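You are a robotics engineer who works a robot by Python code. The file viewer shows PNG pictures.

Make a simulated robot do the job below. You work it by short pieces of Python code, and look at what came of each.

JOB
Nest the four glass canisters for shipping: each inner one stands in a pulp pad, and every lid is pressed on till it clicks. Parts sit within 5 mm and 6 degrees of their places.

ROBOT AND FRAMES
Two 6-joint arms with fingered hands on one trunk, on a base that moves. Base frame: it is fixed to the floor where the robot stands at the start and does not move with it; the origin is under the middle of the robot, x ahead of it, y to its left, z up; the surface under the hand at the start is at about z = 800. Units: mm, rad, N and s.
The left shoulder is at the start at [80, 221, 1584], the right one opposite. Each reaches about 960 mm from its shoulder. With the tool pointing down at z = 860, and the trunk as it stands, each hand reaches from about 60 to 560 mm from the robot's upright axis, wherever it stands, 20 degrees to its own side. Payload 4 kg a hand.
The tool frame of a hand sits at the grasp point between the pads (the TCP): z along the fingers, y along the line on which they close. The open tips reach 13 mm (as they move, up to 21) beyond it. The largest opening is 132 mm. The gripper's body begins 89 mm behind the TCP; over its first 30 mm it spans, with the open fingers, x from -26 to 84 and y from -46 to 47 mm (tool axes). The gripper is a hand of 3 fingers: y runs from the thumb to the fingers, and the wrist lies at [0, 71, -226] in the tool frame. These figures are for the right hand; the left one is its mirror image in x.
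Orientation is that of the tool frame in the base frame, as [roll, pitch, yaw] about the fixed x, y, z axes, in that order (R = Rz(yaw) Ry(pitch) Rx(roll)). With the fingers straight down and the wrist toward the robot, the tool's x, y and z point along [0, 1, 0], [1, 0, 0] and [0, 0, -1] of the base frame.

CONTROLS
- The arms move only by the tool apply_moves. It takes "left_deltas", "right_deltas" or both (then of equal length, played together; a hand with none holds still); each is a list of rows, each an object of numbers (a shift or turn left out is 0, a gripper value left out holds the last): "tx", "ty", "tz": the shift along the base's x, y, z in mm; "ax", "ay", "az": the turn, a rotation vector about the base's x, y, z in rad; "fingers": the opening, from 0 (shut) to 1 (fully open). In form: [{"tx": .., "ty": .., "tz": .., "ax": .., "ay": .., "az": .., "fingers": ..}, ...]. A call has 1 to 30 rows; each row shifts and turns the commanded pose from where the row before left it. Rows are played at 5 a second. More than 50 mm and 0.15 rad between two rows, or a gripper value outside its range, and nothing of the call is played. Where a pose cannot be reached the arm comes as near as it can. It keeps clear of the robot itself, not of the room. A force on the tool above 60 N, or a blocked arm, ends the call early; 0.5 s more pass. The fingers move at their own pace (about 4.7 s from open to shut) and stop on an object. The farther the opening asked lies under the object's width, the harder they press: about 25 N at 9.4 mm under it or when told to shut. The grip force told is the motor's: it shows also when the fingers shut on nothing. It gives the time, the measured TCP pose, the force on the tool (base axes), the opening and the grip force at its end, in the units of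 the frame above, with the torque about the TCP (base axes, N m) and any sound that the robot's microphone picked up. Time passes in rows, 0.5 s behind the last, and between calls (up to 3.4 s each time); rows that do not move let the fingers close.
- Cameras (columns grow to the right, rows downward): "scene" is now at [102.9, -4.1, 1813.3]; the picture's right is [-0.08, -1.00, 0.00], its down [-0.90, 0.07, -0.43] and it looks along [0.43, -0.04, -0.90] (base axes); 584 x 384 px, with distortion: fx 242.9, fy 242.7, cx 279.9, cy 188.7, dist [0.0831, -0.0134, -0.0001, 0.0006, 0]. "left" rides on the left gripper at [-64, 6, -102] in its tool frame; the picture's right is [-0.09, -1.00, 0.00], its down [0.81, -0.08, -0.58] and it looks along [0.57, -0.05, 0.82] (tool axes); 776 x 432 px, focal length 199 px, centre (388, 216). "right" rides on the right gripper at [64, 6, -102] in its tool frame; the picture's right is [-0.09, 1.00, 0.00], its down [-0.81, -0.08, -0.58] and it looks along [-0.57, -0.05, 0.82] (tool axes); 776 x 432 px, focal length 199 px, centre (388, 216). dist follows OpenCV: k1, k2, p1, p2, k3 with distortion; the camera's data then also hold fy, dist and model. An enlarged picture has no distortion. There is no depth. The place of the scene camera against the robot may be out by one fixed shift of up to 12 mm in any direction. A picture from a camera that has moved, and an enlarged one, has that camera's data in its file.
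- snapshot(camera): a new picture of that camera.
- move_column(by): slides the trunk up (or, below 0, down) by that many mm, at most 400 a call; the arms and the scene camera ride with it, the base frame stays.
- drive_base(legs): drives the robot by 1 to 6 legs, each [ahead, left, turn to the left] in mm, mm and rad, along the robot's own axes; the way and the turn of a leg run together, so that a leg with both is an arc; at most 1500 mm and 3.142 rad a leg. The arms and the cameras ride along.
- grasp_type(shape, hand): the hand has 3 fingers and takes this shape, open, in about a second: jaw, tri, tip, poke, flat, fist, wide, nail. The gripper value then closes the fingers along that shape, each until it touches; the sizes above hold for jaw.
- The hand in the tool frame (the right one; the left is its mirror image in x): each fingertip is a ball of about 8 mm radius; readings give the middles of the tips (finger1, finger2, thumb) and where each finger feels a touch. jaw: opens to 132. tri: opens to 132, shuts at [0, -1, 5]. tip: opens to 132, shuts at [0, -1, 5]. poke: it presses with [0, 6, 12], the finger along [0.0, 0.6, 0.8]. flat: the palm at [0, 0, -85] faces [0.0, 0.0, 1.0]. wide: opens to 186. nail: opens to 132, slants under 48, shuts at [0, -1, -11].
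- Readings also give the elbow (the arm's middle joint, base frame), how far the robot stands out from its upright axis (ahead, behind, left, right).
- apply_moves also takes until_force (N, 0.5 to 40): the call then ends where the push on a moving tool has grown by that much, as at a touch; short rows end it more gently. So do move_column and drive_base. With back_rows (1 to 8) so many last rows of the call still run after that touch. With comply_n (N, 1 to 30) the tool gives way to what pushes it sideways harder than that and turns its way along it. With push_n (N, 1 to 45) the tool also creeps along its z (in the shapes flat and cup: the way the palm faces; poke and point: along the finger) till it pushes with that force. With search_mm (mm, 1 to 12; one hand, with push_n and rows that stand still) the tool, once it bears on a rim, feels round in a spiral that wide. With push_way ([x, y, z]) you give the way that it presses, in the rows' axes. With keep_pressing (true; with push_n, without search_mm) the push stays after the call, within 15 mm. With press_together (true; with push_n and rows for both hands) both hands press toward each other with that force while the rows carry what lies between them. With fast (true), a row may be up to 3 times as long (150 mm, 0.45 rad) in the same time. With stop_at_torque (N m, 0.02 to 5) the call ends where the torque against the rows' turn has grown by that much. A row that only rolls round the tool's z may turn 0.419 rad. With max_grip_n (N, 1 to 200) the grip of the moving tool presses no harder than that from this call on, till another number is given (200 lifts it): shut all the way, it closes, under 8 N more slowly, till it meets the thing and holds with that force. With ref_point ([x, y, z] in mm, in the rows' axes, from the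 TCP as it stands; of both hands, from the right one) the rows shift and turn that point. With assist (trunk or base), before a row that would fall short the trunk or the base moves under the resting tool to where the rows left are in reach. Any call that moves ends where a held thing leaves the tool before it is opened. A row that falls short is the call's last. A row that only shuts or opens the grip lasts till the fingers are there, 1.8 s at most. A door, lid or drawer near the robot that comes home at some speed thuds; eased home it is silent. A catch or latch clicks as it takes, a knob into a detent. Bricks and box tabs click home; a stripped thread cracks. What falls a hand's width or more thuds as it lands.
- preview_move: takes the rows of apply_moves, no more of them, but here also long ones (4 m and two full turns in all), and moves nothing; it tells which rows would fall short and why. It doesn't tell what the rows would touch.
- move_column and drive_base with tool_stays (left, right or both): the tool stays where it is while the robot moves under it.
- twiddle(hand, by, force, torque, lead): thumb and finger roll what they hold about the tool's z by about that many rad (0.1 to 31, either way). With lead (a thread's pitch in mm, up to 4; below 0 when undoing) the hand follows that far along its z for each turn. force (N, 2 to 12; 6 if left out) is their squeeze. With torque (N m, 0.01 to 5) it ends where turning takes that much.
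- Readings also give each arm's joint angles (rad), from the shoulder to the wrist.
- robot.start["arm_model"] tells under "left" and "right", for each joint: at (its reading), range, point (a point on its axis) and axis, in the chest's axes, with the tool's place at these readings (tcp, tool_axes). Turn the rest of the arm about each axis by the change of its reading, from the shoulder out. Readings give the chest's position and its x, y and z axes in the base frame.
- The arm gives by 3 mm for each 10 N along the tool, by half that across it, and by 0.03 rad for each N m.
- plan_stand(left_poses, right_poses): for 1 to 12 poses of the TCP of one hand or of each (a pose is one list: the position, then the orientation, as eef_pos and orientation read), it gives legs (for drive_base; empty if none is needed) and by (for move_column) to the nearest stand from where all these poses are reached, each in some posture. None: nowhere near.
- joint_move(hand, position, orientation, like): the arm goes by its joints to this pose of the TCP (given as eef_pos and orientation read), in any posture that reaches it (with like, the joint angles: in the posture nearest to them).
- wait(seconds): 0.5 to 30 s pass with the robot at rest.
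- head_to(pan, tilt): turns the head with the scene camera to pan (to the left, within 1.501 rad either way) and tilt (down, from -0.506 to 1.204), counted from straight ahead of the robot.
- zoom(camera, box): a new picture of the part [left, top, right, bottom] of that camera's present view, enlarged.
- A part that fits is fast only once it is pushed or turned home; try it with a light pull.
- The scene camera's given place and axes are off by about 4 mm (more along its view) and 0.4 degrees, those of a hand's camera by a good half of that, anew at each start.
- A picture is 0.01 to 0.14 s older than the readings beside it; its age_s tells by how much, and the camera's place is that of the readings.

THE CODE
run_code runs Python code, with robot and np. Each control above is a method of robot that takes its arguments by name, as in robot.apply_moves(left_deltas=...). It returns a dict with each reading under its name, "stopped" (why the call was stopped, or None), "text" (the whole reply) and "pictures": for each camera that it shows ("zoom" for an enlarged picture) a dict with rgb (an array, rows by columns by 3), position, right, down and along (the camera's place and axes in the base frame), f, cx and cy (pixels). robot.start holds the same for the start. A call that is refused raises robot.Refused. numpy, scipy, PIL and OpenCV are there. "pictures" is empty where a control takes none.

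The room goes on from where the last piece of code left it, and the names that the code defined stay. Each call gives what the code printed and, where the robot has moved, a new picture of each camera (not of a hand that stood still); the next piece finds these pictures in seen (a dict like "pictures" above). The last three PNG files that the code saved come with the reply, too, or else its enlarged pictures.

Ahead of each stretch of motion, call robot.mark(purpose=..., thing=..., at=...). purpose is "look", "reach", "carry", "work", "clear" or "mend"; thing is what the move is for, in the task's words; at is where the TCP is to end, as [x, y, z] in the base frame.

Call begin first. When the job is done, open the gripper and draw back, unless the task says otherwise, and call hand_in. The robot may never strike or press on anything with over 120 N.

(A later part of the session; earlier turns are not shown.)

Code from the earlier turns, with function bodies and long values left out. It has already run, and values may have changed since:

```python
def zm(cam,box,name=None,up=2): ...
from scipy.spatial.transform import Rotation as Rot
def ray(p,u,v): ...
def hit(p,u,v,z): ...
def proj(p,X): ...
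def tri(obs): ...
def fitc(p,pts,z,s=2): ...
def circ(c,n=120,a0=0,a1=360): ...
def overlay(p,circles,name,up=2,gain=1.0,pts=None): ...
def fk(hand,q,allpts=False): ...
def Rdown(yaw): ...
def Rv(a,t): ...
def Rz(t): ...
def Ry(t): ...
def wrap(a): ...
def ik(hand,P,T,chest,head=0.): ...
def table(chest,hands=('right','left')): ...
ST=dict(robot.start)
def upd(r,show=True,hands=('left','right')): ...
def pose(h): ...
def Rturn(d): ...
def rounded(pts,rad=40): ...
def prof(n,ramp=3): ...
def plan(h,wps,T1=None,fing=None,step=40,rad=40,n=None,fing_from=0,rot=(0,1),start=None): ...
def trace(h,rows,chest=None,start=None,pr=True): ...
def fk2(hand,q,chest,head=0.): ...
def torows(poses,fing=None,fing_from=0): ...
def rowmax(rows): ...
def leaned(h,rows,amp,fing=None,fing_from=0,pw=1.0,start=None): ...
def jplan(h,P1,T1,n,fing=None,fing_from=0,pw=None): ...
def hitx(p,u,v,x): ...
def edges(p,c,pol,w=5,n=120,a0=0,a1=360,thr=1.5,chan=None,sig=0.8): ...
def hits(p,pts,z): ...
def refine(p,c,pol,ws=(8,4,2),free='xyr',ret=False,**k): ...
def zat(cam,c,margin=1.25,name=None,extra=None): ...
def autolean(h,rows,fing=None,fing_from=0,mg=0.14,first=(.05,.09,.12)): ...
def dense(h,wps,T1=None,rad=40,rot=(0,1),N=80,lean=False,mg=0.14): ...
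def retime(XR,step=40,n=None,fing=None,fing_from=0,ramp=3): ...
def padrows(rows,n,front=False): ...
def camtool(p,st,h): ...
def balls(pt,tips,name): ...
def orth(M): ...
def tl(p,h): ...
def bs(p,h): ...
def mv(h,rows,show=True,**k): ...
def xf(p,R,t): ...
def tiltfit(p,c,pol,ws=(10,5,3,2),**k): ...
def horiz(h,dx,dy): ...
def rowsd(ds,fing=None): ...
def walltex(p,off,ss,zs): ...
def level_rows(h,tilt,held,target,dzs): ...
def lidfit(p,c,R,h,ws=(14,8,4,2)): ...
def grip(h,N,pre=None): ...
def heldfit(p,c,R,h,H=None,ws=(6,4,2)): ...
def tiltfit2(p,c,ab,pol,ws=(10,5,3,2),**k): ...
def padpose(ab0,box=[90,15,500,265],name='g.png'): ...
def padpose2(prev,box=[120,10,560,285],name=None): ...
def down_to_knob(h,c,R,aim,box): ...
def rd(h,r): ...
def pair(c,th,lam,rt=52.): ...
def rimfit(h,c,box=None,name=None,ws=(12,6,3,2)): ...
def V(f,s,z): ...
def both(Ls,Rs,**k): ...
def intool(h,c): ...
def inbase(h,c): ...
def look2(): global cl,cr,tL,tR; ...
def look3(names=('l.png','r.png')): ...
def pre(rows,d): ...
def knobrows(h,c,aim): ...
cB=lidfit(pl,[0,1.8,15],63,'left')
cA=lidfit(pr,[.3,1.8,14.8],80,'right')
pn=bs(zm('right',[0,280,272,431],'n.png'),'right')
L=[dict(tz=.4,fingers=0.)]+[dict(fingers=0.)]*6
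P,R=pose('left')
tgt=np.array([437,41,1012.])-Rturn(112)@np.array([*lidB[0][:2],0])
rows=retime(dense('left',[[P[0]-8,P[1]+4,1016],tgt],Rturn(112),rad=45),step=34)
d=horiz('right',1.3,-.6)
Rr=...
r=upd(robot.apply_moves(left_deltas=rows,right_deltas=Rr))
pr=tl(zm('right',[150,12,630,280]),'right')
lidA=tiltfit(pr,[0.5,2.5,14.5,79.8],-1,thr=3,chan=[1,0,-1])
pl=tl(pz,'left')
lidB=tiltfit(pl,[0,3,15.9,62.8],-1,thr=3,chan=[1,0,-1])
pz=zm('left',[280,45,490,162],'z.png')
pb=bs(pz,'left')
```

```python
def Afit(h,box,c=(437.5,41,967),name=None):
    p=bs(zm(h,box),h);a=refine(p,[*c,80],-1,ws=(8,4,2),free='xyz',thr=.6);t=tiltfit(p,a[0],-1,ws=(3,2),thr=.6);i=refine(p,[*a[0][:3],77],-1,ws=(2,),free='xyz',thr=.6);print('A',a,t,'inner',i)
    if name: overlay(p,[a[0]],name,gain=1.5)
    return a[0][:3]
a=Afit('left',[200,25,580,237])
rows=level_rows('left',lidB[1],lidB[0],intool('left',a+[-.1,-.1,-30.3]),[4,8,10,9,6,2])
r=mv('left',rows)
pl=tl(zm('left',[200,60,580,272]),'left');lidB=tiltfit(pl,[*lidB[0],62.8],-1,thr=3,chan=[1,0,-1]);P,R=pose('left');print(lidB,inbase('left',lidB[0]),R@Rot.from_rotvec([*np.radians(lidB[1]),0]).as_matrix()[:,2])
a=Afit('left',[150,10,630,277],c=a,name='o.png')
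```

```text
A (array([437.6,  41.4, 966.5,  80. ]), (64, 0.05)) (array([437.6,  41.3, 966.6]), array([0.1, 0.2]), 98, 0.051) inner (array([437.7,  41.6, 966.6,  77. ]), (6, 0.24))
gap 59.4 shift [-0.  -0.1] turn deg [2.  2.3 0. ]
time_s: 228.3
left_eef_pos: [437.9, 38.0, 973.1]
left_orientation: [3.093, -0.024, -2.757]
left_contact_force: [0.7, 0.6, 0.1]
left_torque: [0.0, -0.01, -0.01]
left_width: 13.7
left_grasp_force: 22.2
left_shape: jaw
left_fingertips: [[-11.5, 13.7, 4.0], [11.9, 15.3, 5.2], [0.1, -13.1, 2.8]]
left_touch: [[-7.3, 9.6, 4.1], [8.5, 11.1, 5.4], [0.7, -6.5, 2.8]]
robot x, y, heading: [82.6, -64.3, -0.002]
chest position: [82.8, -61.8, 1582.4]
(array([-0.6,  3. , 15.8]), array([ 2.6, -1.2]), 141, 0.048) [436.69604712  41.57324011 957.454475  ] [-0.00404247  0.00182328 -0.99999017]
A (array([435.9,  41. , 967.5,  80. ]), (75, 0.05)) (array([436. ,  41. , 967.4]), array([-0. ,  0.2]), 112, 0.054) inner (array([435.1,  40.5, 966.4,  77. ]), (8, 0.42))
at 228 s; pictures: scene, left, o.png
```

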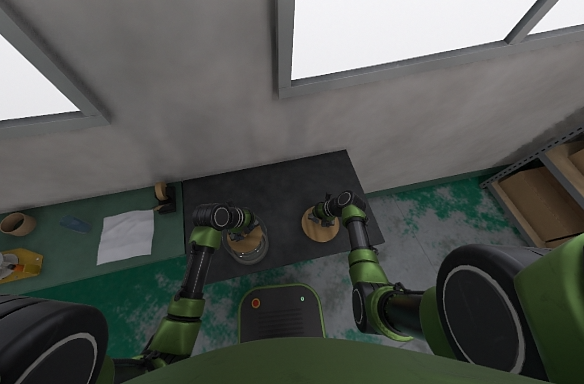

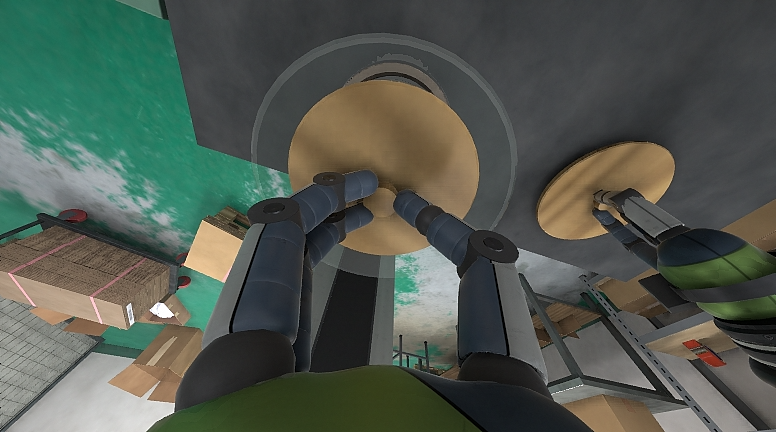

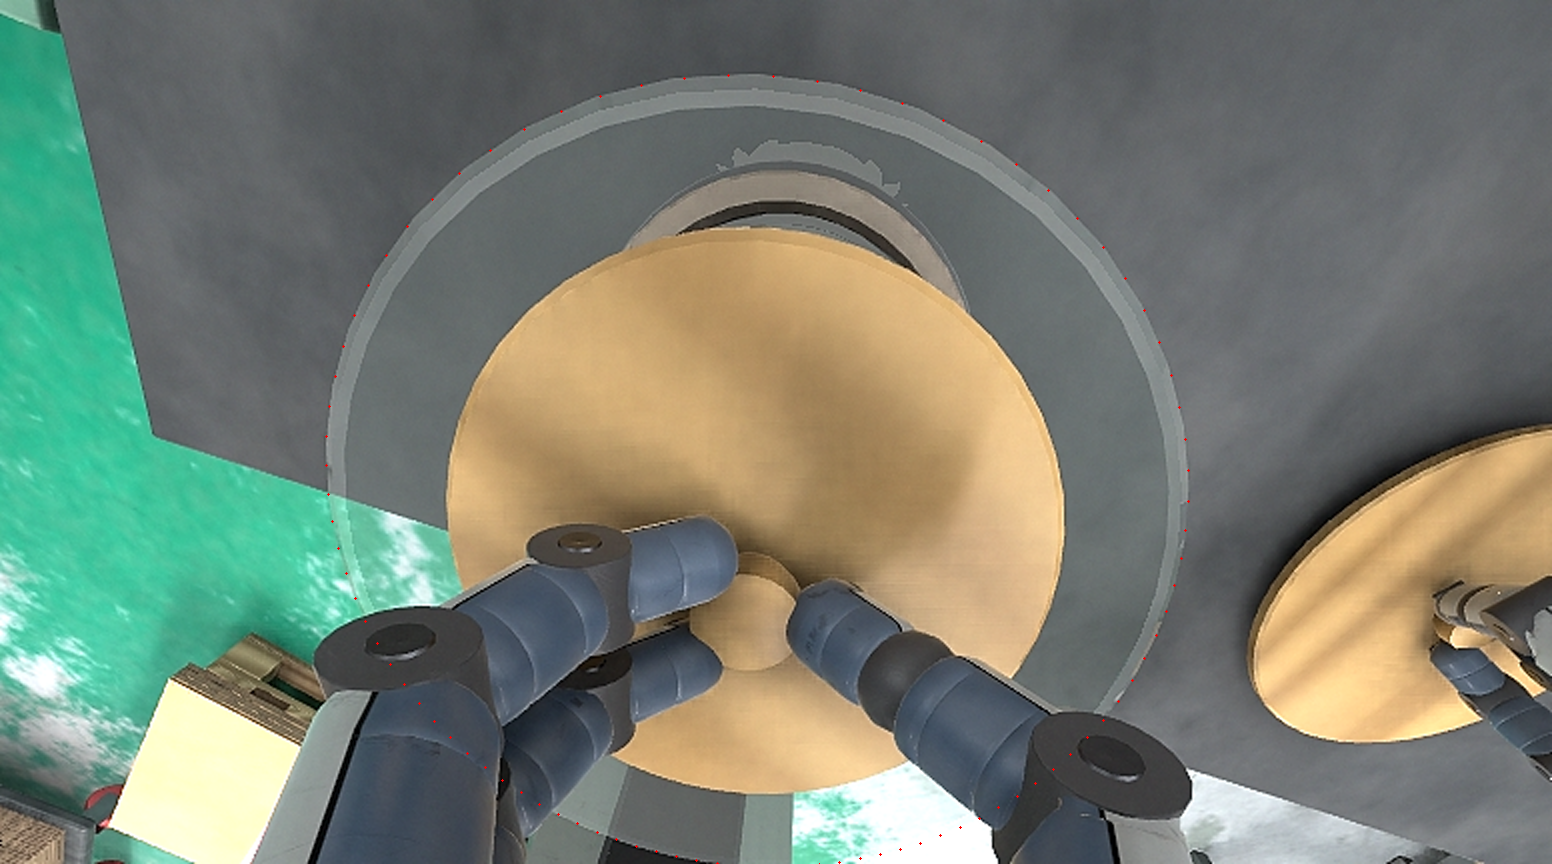

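```python
r=mv('left',rowsd([[-.5,-.4,-3]]+[[0,0,-4]]*2+[[0,0,-2]]*5),until_force=4,show=False);rd('left',r)
def chkB(name='o.png'):
    global lidB,a
    pl=tl(zm('left',[200,60,580,272]),'left');lidB=tiltfit(pl,[*lidB[0],62.8],-1,thr=3,chan=[1,0,-1]);P,R=pose('left')
    a=Afit('left',[120,5,660,306],c=a,name=name)
    print(lidB,'lid - rim A',np.round(inbase('left',lidB[0])-a,1),'normal',np.round(R@Rot.from_rotvec([*np.radians(lidB[1]),0]).as_matrix()[:,2],3))
chkB()
```

```text
230.3 [438.0, 36.5, 959.2] [-0.4, 0.2, 0.9] None [-0.01, -0.02, -0.02] None stopped in row 7 (left hand): 
A (array([436.1,  39.8, 967.6,  80. ]), (81, 0.05)) (array([436.2,  39.9, 967.4]), array([-0.1,  0.2]), 126, 0.047) inner (array([435.4,  39.9, 967.7,  77. ]), (8, 0.23))
(array([-0.5,  2.7, 15.9]), array([ 2.5, -1.1]), 141, 0.049) lid - rim A [  0.7  -0.1 -24.2] normal [-0.006  0.001 -1.   ]
at 230 s; pictures: scene, left, o.png
```

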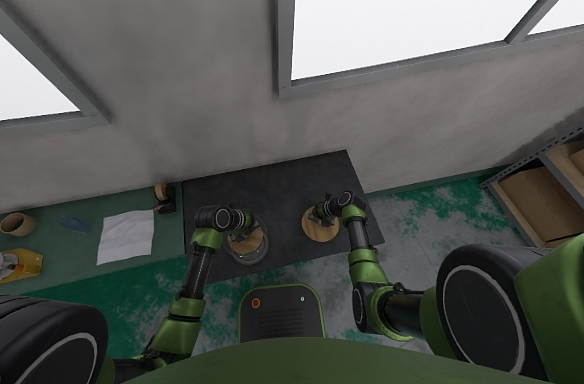

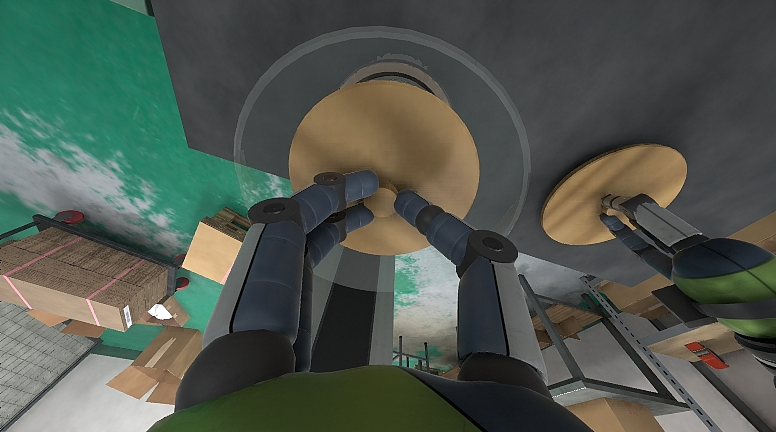

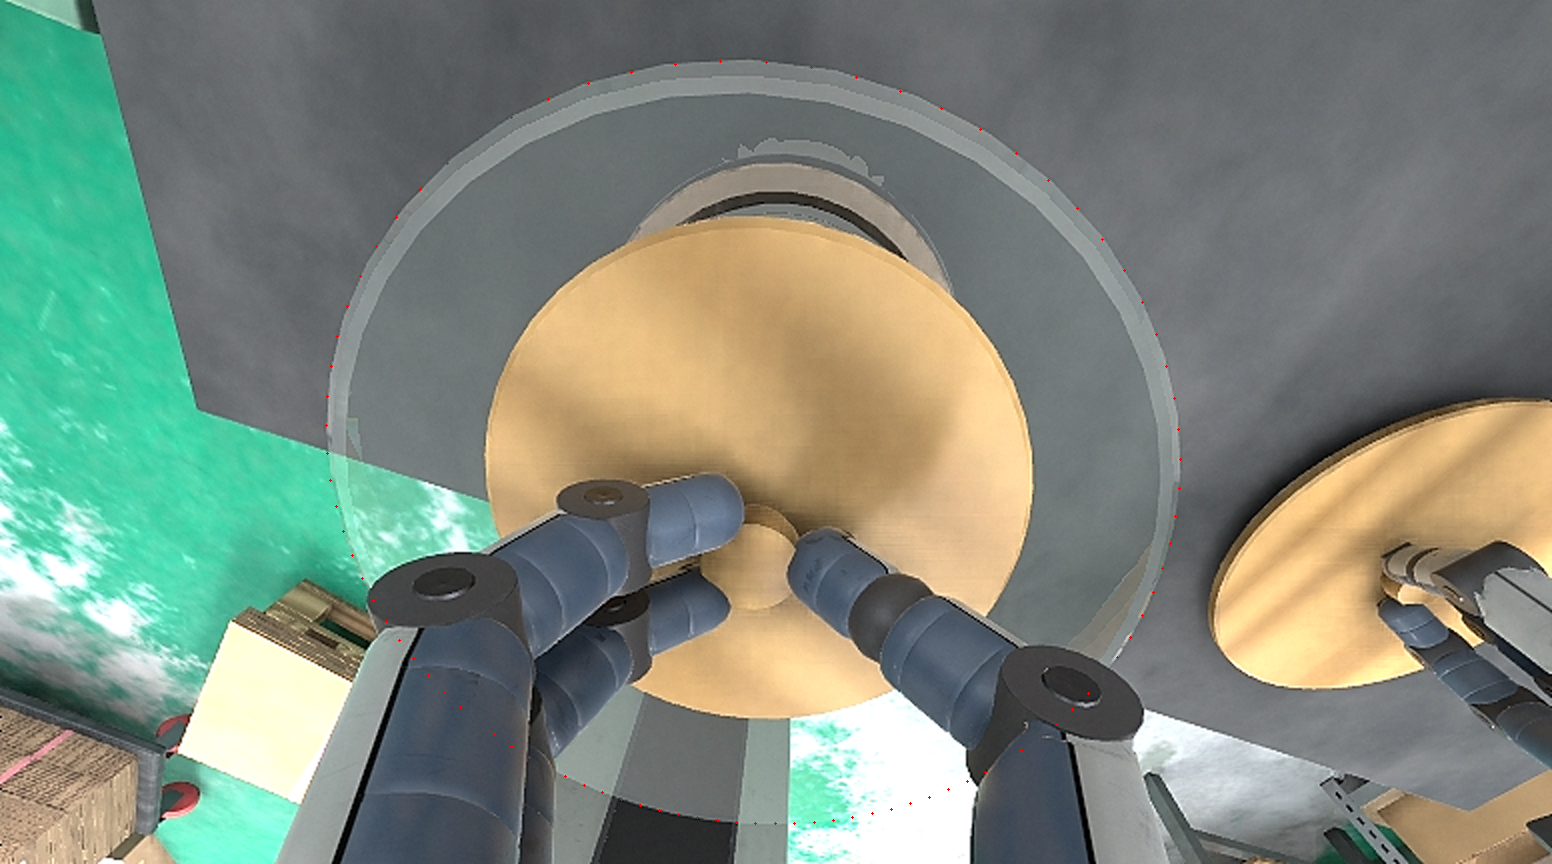

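```python
robot.mark(purpose='work',thing='lid of the second canister',at=[438,37,956])
r=mv('left',[dict(tz=-1.5)]*6,show=False);rd('left',r);dn=9
for i in range(4):
    if ST['left_contact_force'][2]>19: break
    r=mv('left',[dict(tz=-1.)]*2,show=False);rd('left',r);dn+=2
print(dn);chkB()
```

```text
231.8 [437.4, 37.4, 956.7] [-2.5, -0.1, 15.0] None [0.02, 0.05, -0.03] snap 
232.5 [439.3, 36.7, 955.7] [-1.9, -0.1, 19.6] None [0.04, 0.06, 0.0] None 
11
A (array([437.1,  40.7, 967.2,  80. ]), (83, 0.07)) (array([437.2,  40.7, 967. ]), array([-0.1,  0.2]), 124, 0.045) inner (array([438.3,  41.2, 967.7,  77. ]), (11, 0.63))
(array([-0.1,  3.6, 14.1]), array([ 2.3, -0.8]), 142, 0.049) lid - rim A [  0.5  -0.2 -25.4] normal [-0.004 -0.    -1.   ]
at 233 s; pictures: scene, left, o.png
```

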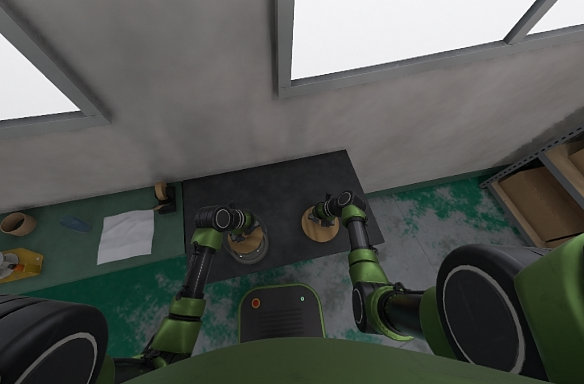

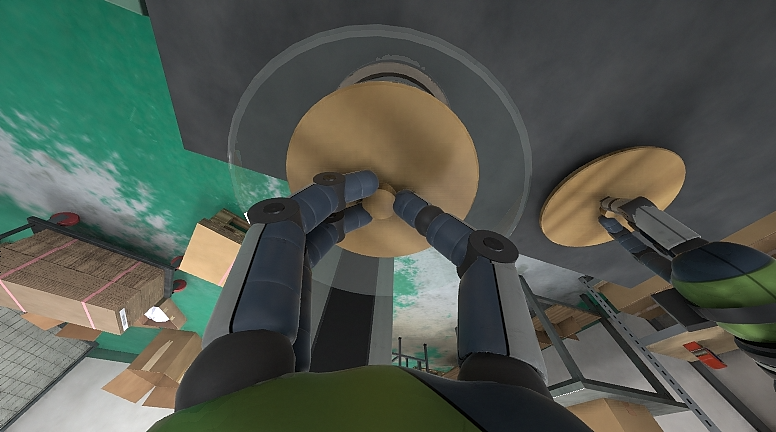

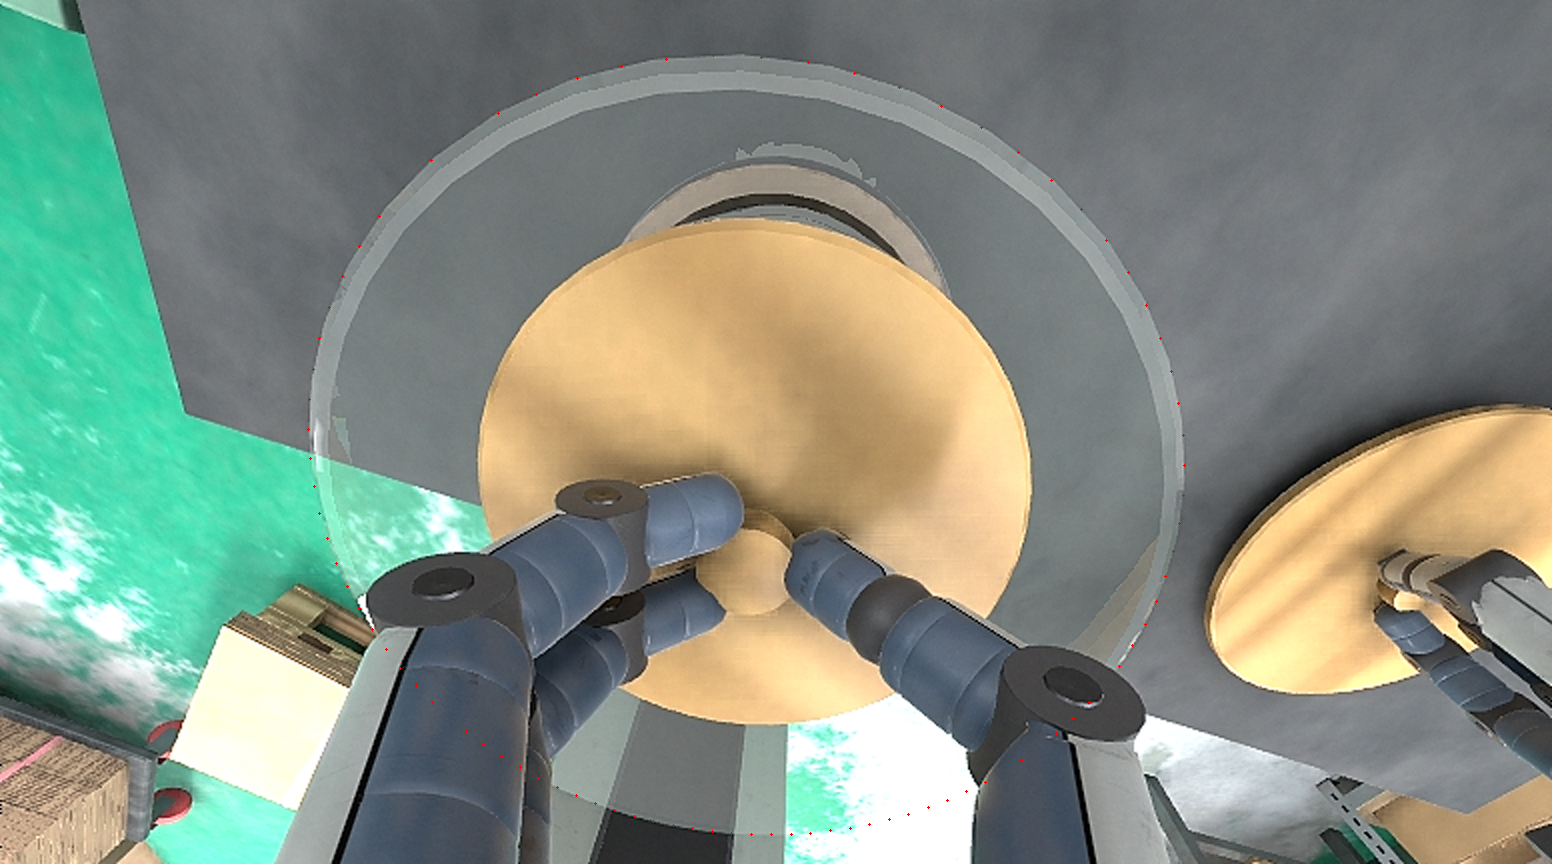

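```python
r=mv('left',[dict(tz=3.5),dict(tz=3.2)],show=False);rd('left',r)
for i in range(6):
    fz=ST['left_contact_force'][2]
    if fz<-2.0 or r.get('heard'): break
    r=mv('left',[dict(tz=float(np.clip((fz+2.6)/2.8,.4,1.5)))],show=False);rd('left',r)
chkB(None)
```

```text
233.3 [438.9, 37.2, 956.7] [0.6, -2.7, 2.4] None [0.03, 0.07, -0.03] None 
233.7 [438.7, 37.5, 957.1] [1.9, -2.1, -1.3] None [0.04, 0.02, -0.01] None 
233.9 [438.7, 37.5, 957.1] [2.0, -2.6, -1.6] None [0.01, 0.0, 0.02] None 
234.2 [438.6, 37.6, 957.1] [2.5, -1.9, -1.4] None [0.02, 0.01, -0.02] None 
234.5 [438.6, 37.6, 957.1] [2.0, -2.2, -1.2] None [0.02, 0.01, 0.01] None 
235.0 [437.6, 37.3, 957.4] [2.2, -1.1, -4.1] None [0.0, 0.05, 0.03] None 
A (array([436.1,  40.6, 967.4,  80. ]), (82, 0.06)) (array([436.3,  40.7, 967.3]), array([-0.2,  0.2]), 122, 0.041) inner (array([433. ,  38.7, 965.5,  77. ]), (6, 0.32))
(array([-0.3,  3.5, 15.2]), array([ 2.9, -1.1]), 141, 0.053) lid - rim A [ -0.1   0.6 -25. ] normal [-0.001 -0.005 -1.   ]
at 235 s; pictures: scene, 476_zoom.png, 477_zoom.png
```

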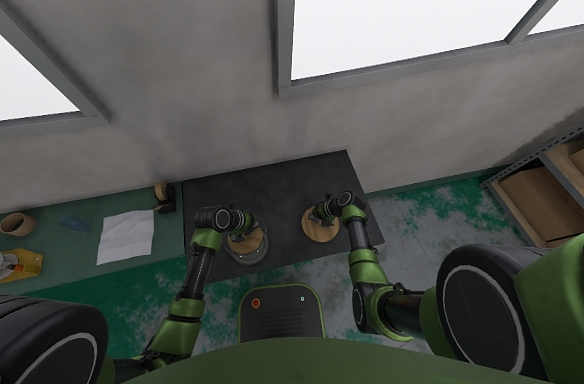

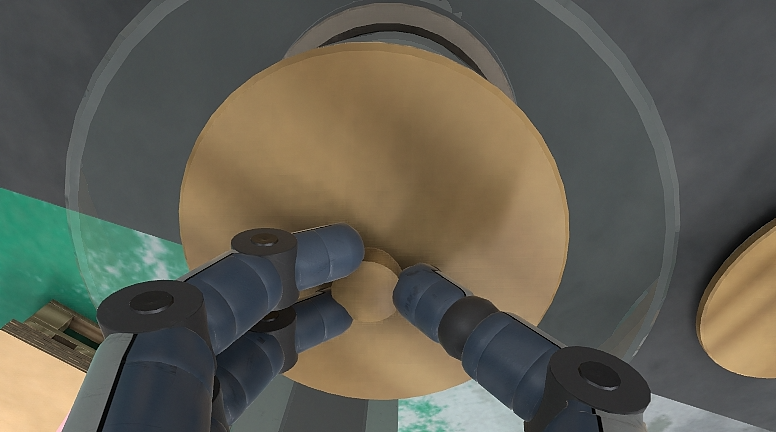

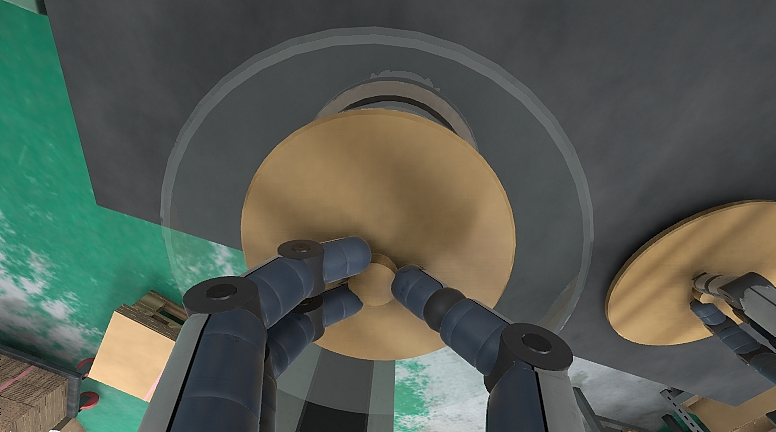

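```python
robot.mark(purpose='clear',thing='lid of the second canister',at=[420,260,1015])
r=mv('left',[dict(fingers=28/132)]);chkB()
P,R=pose('left');Pr,Rr_=pose('right')
Lr=retime(dense('left',[P+[0,0,58],[420,260,1015]],None,rad=28,N=200),step=34)
Tr=Rturn(-100)@Rot.from_rotvec([*np.radians([-1.5,.5]),0]).as_matrix()
tg=np.array([435.5,41.8,1016.])-Tr@np.array([.4,1.3,0])
Rr=retime(dense('right',[Pr+[0,0,40],[485,-195,1018],tg],Tr,rad=50,rot=(.15,.9),N=200),step=34)
n=max(len(Lr),len(Rr));Lr=padrows(Lr,n);Rr=padrows(Rr,n,True)
for a_,b in zip(trace('left',Lr),trace('right',Rr)): print(np.round(a_[0]),np.round(b[0]),'gap',round(np.linalg.norm(b[0][:2]-[436,42])-160),'bottom',round(b[0][2]-27),'apart',round(np.linalg.norm(a_[0]-b[0])))
print(robot.preview_move(left_deltas=Lr,right_deltas=Rr)['text'])
```

```text
time_s: 236.5
left_eef_pos: [437.0, 38.5, 958.7]
left_orientation: [3.095, -0.021, -2.755]
left_contact_force: [-0.6, 0.5, 0.6]
left_mean force: [0.57, -0.73, -0.67]
left_torque: [0.0, -0.03, 0.01]
left_width: 28.4
left_grasp_force: 0.0
left_shape: jaw
left_fingertips: [[-12.5, 22.7, 4.7], [12.4, 22.2, 6.0], [-0.3, -23.1, 3.4]]
left_touch: [-, -, [-5.2, -24.6, 14.9]]
robot x, y, heading: [82.6, -64.3, -0.002]
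chest position: [82.7, -61.9, 1583.8]
A (array([435.8,  41.3, 968.2,  80. ]), (82, 0.06)) (array([435.9,  41.3, 968. ]), array([-0.1,  0.2]), 124, 0.046) inner (array([437. ,  41.9, 968.5,  77. ]), (11, 0.32))
(array([-0.5,  2.7, 16. ]), array([ 2.5, -1. ]), 142, 0.051) lid - rim A [  0.1   0.5 -25.4] normal [-0.004  0.001 -1.   ]
16 rows, margins [0.64 0.59 0.51 0.48 0.47 0.4  0.33 0.25 0.19 0.15 0.14 0.14 0.14 0.14
 0.14 0.14]
16 rows, margins [0.76 0.72 0.66 0.62 0.57 0.53 0.5  0.51 0.55 0.61 0.63 0.65 0.62 0.56
 0.52 0.5 ]
[437.  38. 965.] [ 499. -264.  836.] gap 152 bottom 809 apart 335
[437.  38. 983.] [ 499. -263.  853.] gap 151 bottom 826 apart 334
[ 436.   45. 1010.] [ 498. -257.  881.] gap 145 bottom 854 apart 334
[ 434.   77. 1016.] [ 495. -244.  912.] gap 132 bottom 885 apart 343
[ 432.  109. 1016.] [ 492. -230.  942.] gap 118 bottom 915 apart 353
[ 429.  142. 1016.] [ 489. -216.  972.] gap 104 bottom 945 apart 366
[ 427.  175. 1016.] [ 486. -198.  998.] gap 85 bottom 971 apart 378
[ 424.  208. 1015.] [ 480. -170. 1014.] gap 57 bottom 987 apart 382
[ 422.  236. 1015.] [ 473. -138. 1018.] gap 24 bottom 991 apart 378
[ 421.  253. 1015.] [ 466. -106. 1017.] gap -9 bottom 990 apart 362
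[ 420.  260. 1015.] [ 460.  -73. 1017.] gap -42 bottom 990 apart 336
[ 420.  260. 1015.] [ 453.  -41. 1017.] gap -75 bottom 990 apart 303
[ 420.  260. 1015.] [ 446.   -9. 1016.] gap -108 bottom 989 apart 270
[ 420.  260. 1015.] [ 440.   19. 1016.] gap -137 bottom 989 apart 241
[ 420.  260. 1015.] [ 437.   37. 1016.] gap -155 bottom 989 apart 224
[ 420.  260. 1015.] [ 435.   43. 1016.] gap -159 bottom 989 apart 217
every row is in reach
left fingertips at the last pose, as now bent (base frame): [[423.0, 284.0, 1009.0], [401.0, 275.0, 1009.0], [429.0, 238.0, 1008.0]]
right fingertips at the last pose, as now bent (base frame): [[445.0, 28.0, 1013.0], [422.0, 32.0, 1012.0], [438.0, 58.0, 1013.0]]
at 236 s; pictures: scene, left, o.png
```

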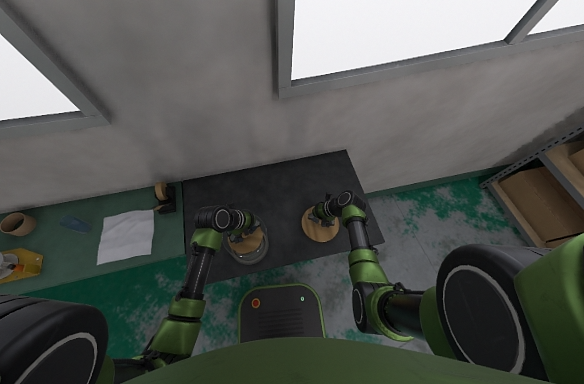

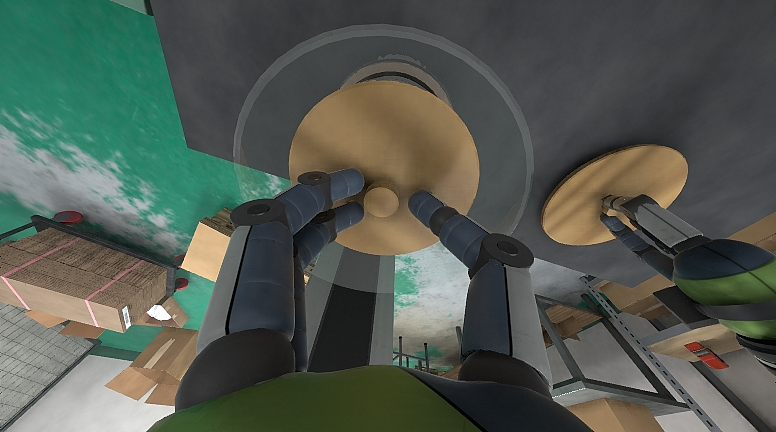

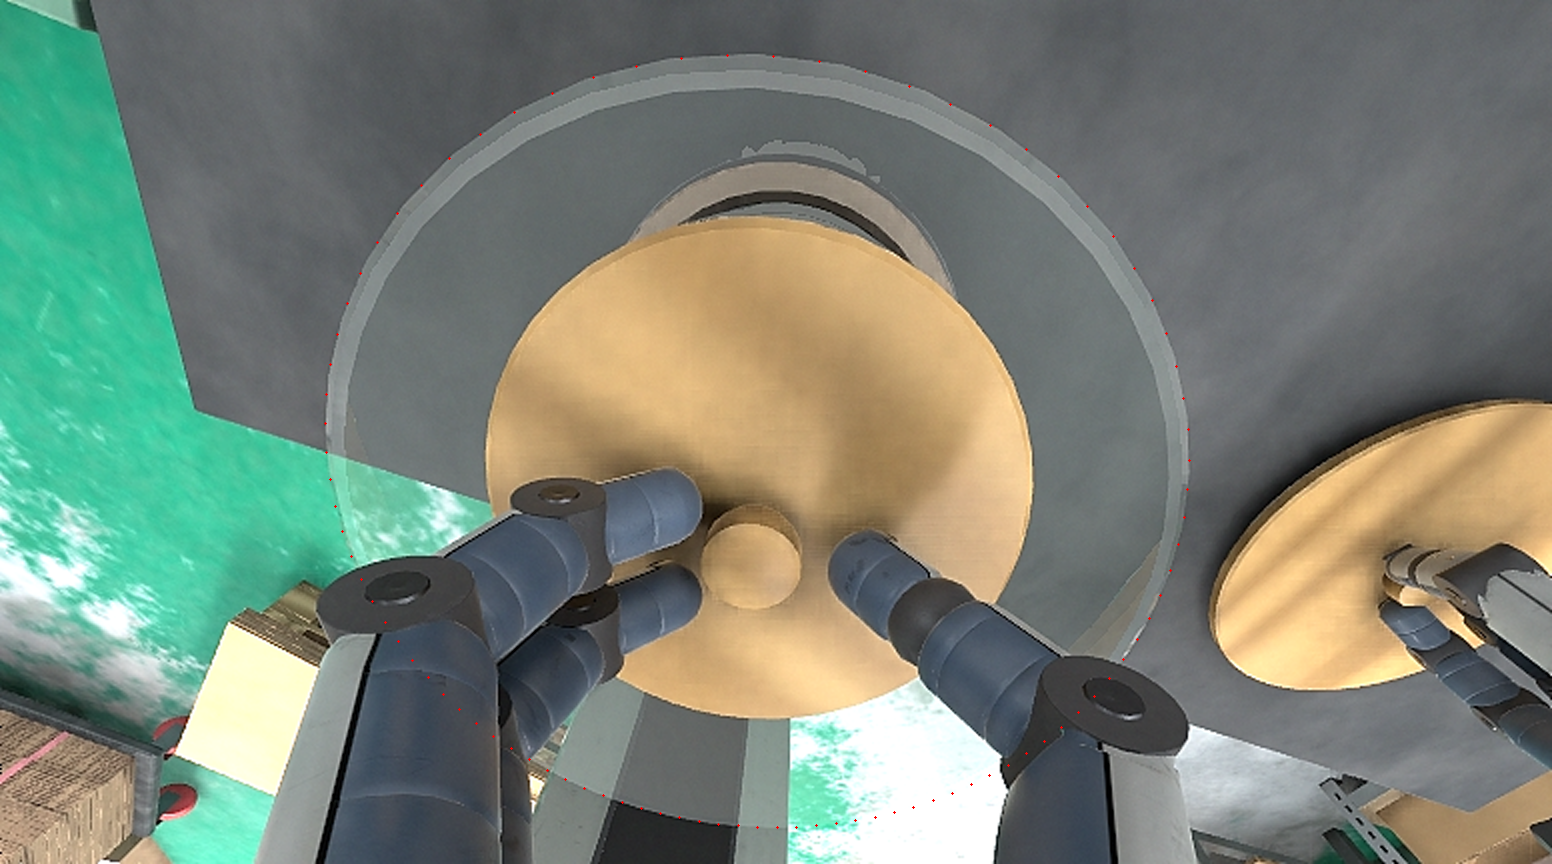

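```python
robot.mark(purpose='carry',thing='lid of the largest canister',at=[436,43,987])
r=upd(robot.apply_moves(left_deltas=Lr,right_deltas=Rr));print(r['left_elbow'])
pr=tl(zm('right',[150,5,630,273],'g.png'),'right');lidA=tiltfit(pr,[*lidA[0],79.8],-1,thr=3,chan=[1,0,-1]);P,R=pose('right');print(lidA,inbase('right',lidA[0]),R@Rot.from_rotvec([*np.radians(lidA[1]),0]).as_matrix()[:,2])
pl=bs(zat('left',[436,41,1000,80],extra=[436,41,803,80],margin=1.1,name='l.png'),'left')
ps=zat('scene',[421.7,38.5,1000,80],extra=[421.7,38.5,803,80],name='s.png',margin=1.1)
```

```text
time_s: 241.1
left_eef_pos: [420.4, 258.9, 1013.7]
left_orientation: [3.095, -0.023, -2.754]
left_contact_force: [0.7, 0.1, 0.2]
left_torque: [0.01, -0.01, 0.01]
left_width: 28.9
left_grasp_force: 0.1
left_shape: jaw
left_fingertips: [[-12.5, 22.7, 4.7], [12.4, 22.2, 6.0], [-0.3, -23.1, 3.4]]
right_eef_pos: [435.1, 42.8, 1018.4]
right_orientation: [3.116, -0.005, -0.176]
right_contact_force: [-0.2, 0.0, -1.8]
right_torque: [0.0, -0.02, -0.03]
right_width: 15.5
right_grasp_force: 21.7
right_shape: jaw
right_fingertips: [[12.5, 12.4, 3.4], [-11.5, 13.1, 3.4], [0.3, -14.9, 2.7]]
right_touch: [[7.1, 9.0, 4.3], [-6.6, 8.7, 4.1], [1.2, -8.2, 3.0]]
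robot x, y, heading: [82.6, -64.3, -0.002]
chest position: [83.5, -61.9, 1583.4]
[114.3, 126.1, 1209.6]
(array([ 0.6,  1.1, 13.2]), array([-0.6, -0.1]), 137, 0.063) [ 435.50386119   41.26819751 1005.23563609] [-0.00311206 -0.03606906 -0.99934445]
at 241 s; pictures: scene, right, left, g.png, l.png, s.png
```

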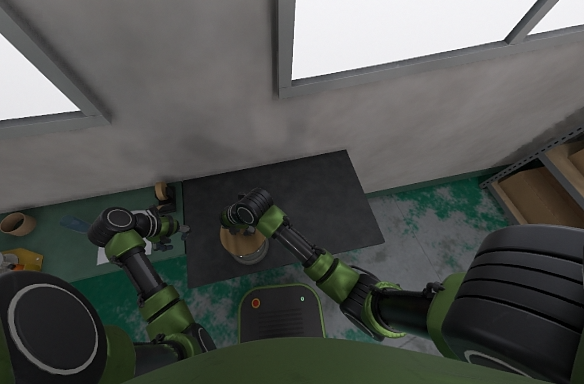

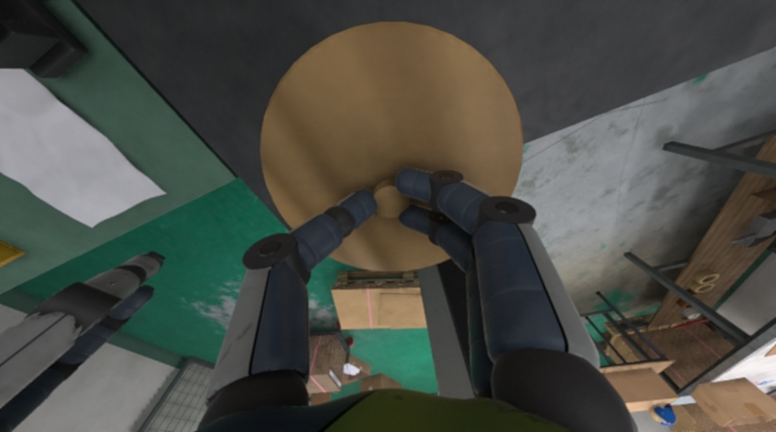

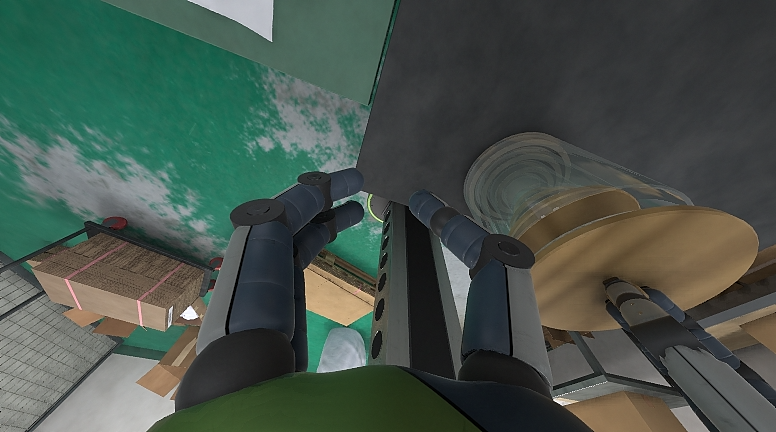

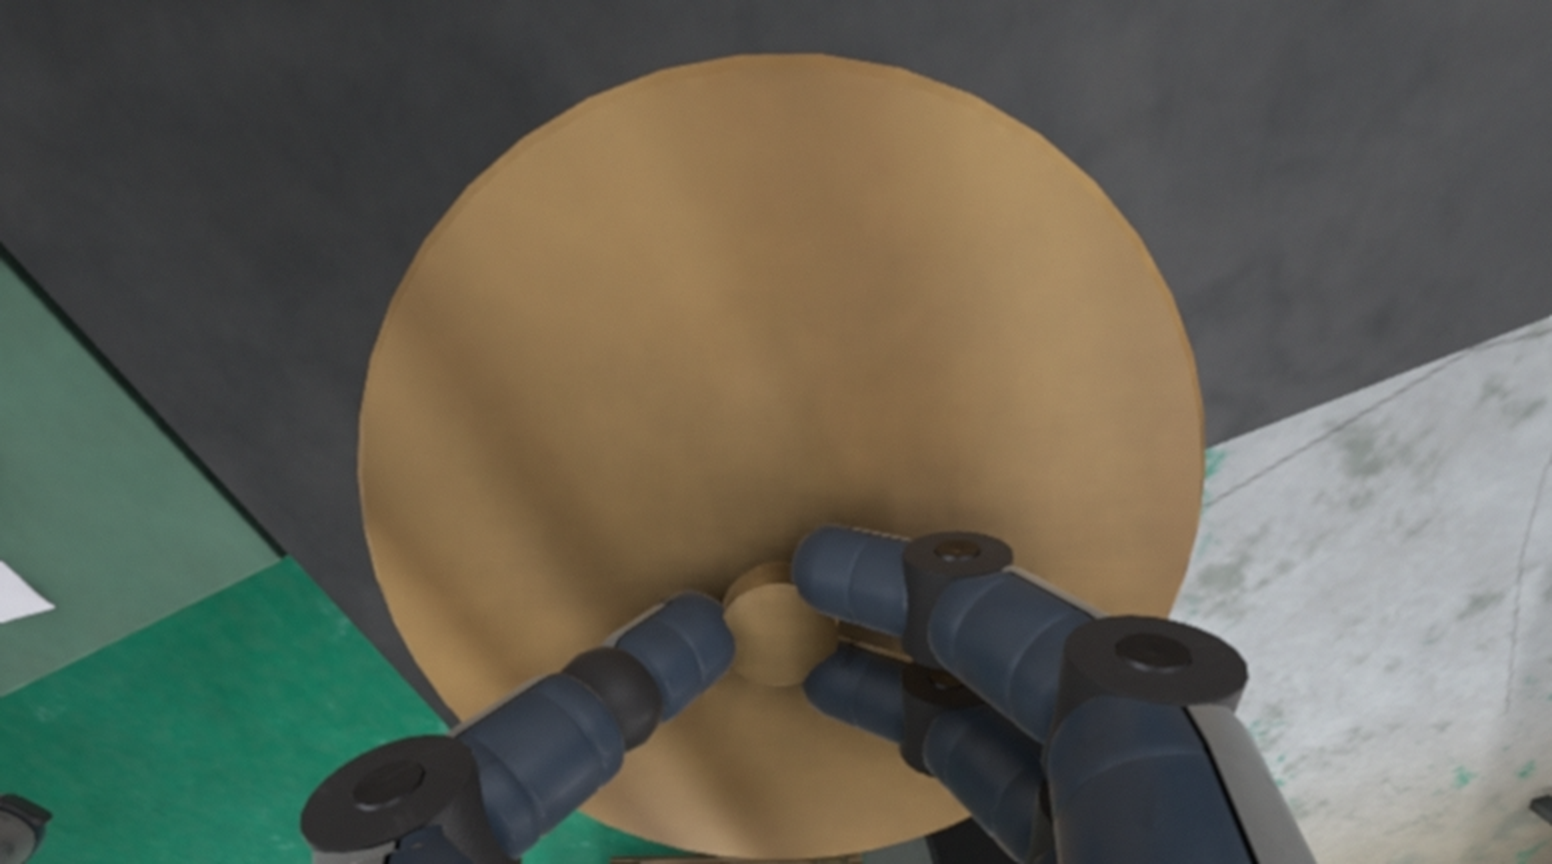

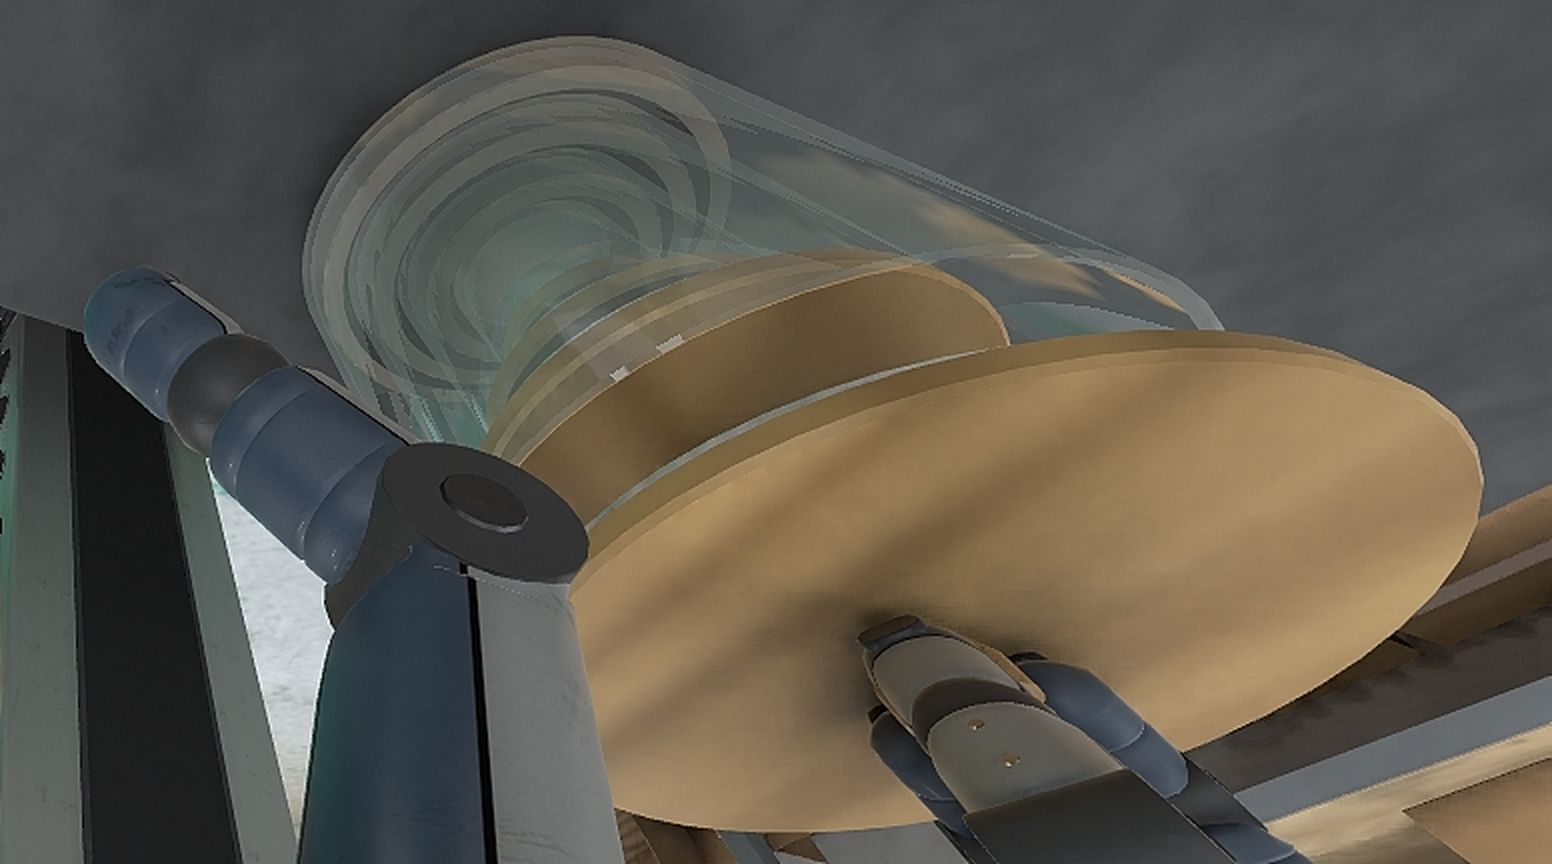

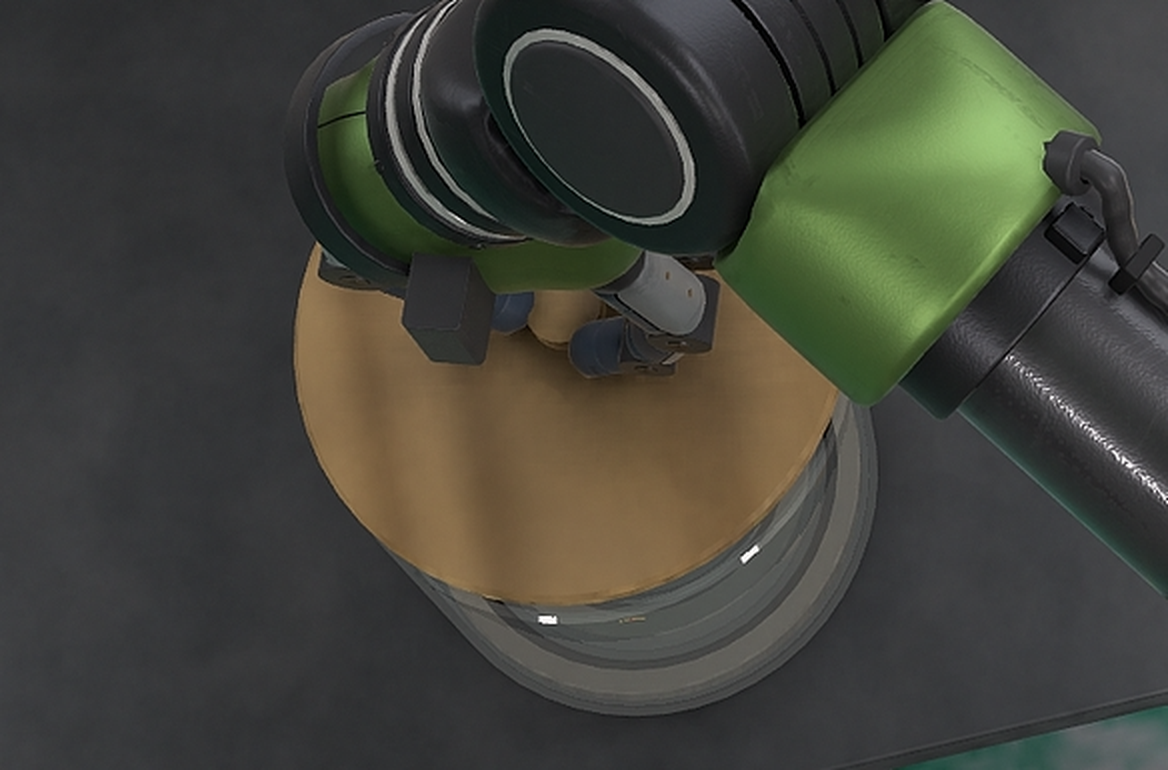

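```python
def relA(zl,names=('l.png','s.png')):
    pl=bs(zat('left',[436,41,zl,80],extra=[436,41,930,80],margin=1.1),'left')
    ps=zat('scene',[421.7,38.5,zl,80],extra=[421.7,38.5,803,80],margin=1.1)
    pf=bs(zat('left',[436,41,803,80],margin=1.2),'left')
    fa=refine(pf,[436,41,802,80],-1,ws=(14,6,2),free='xy',thr=.6,a0=15,a1=140)
    ra=refine(pl,[*fa[0][:2],967,80],0,ws=(5,3,2),free='xy',thr=.6,a0=-40,a1=110)
    ri=refine(pl,[*fa[0][:2],967,77],0,ws=(5,3,2),free='xy',thr=1.5,a0=30,a1=110,chan=[1,0,-1])
    lt=tiltfit(pl,[*fa[0][:2],zl+1.6,78],-1,ws=(14,6,3,2),thr=.8)
    print('left: foot',fa,'rim',ra,ri,'\n   lid top',lt)
    if names[0]: overlay(pl,[ra[0],ri[0],[*lt[0],78]],names[0],gain=1.4)
    fs=refine(ps,[421,38.5,804,80],-1,ws=(10,5,2),free='xy',thr=.6,a0=130,a1=280)
    ls=refine(ps,[421.5,39.5,zl+1,79.8],-1,ws=(10,5,2),free='xy',thr=3,chan=[1,0,-1],a0=75,a1=255)
    rs=refine(ps,[421.5,39.5,968,78.5],0,ws=(5,3),free='xy',thr=.4,a0=150,a1=240)
    print('scene: foot',fs,'lid',ls)
    if names[1]: overlay(ps,[fs[0],ls[0],[*fs[0][:2],968,80]],names[1],gain=1.6)
    return fa,ra,lt,fs,ls
x=relA(1005)
```

```text
left: foot (array([437.5,  40.8, 802. ,  80. ]), (120, 0.1)) rim (array([437.3,  38.4, 967. ,  80. ]), (81, 0.14)) (array([438.5,  42.2, 967. ,  77. ]), (99, 0.1)) 
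   lid top (array([ 437.8,   42.7, 1004.9]), array([-2.1, -0.2]), 120, 0.013)
scene: foot (array([421.9,  38.8, 804. ,  80. ]), (120, 0.13)) lid (array([ 420.1,   36.2, 1006. ,   79.8]), (93, 0.12))
at 241 s; pictures: l.png, s.png
```

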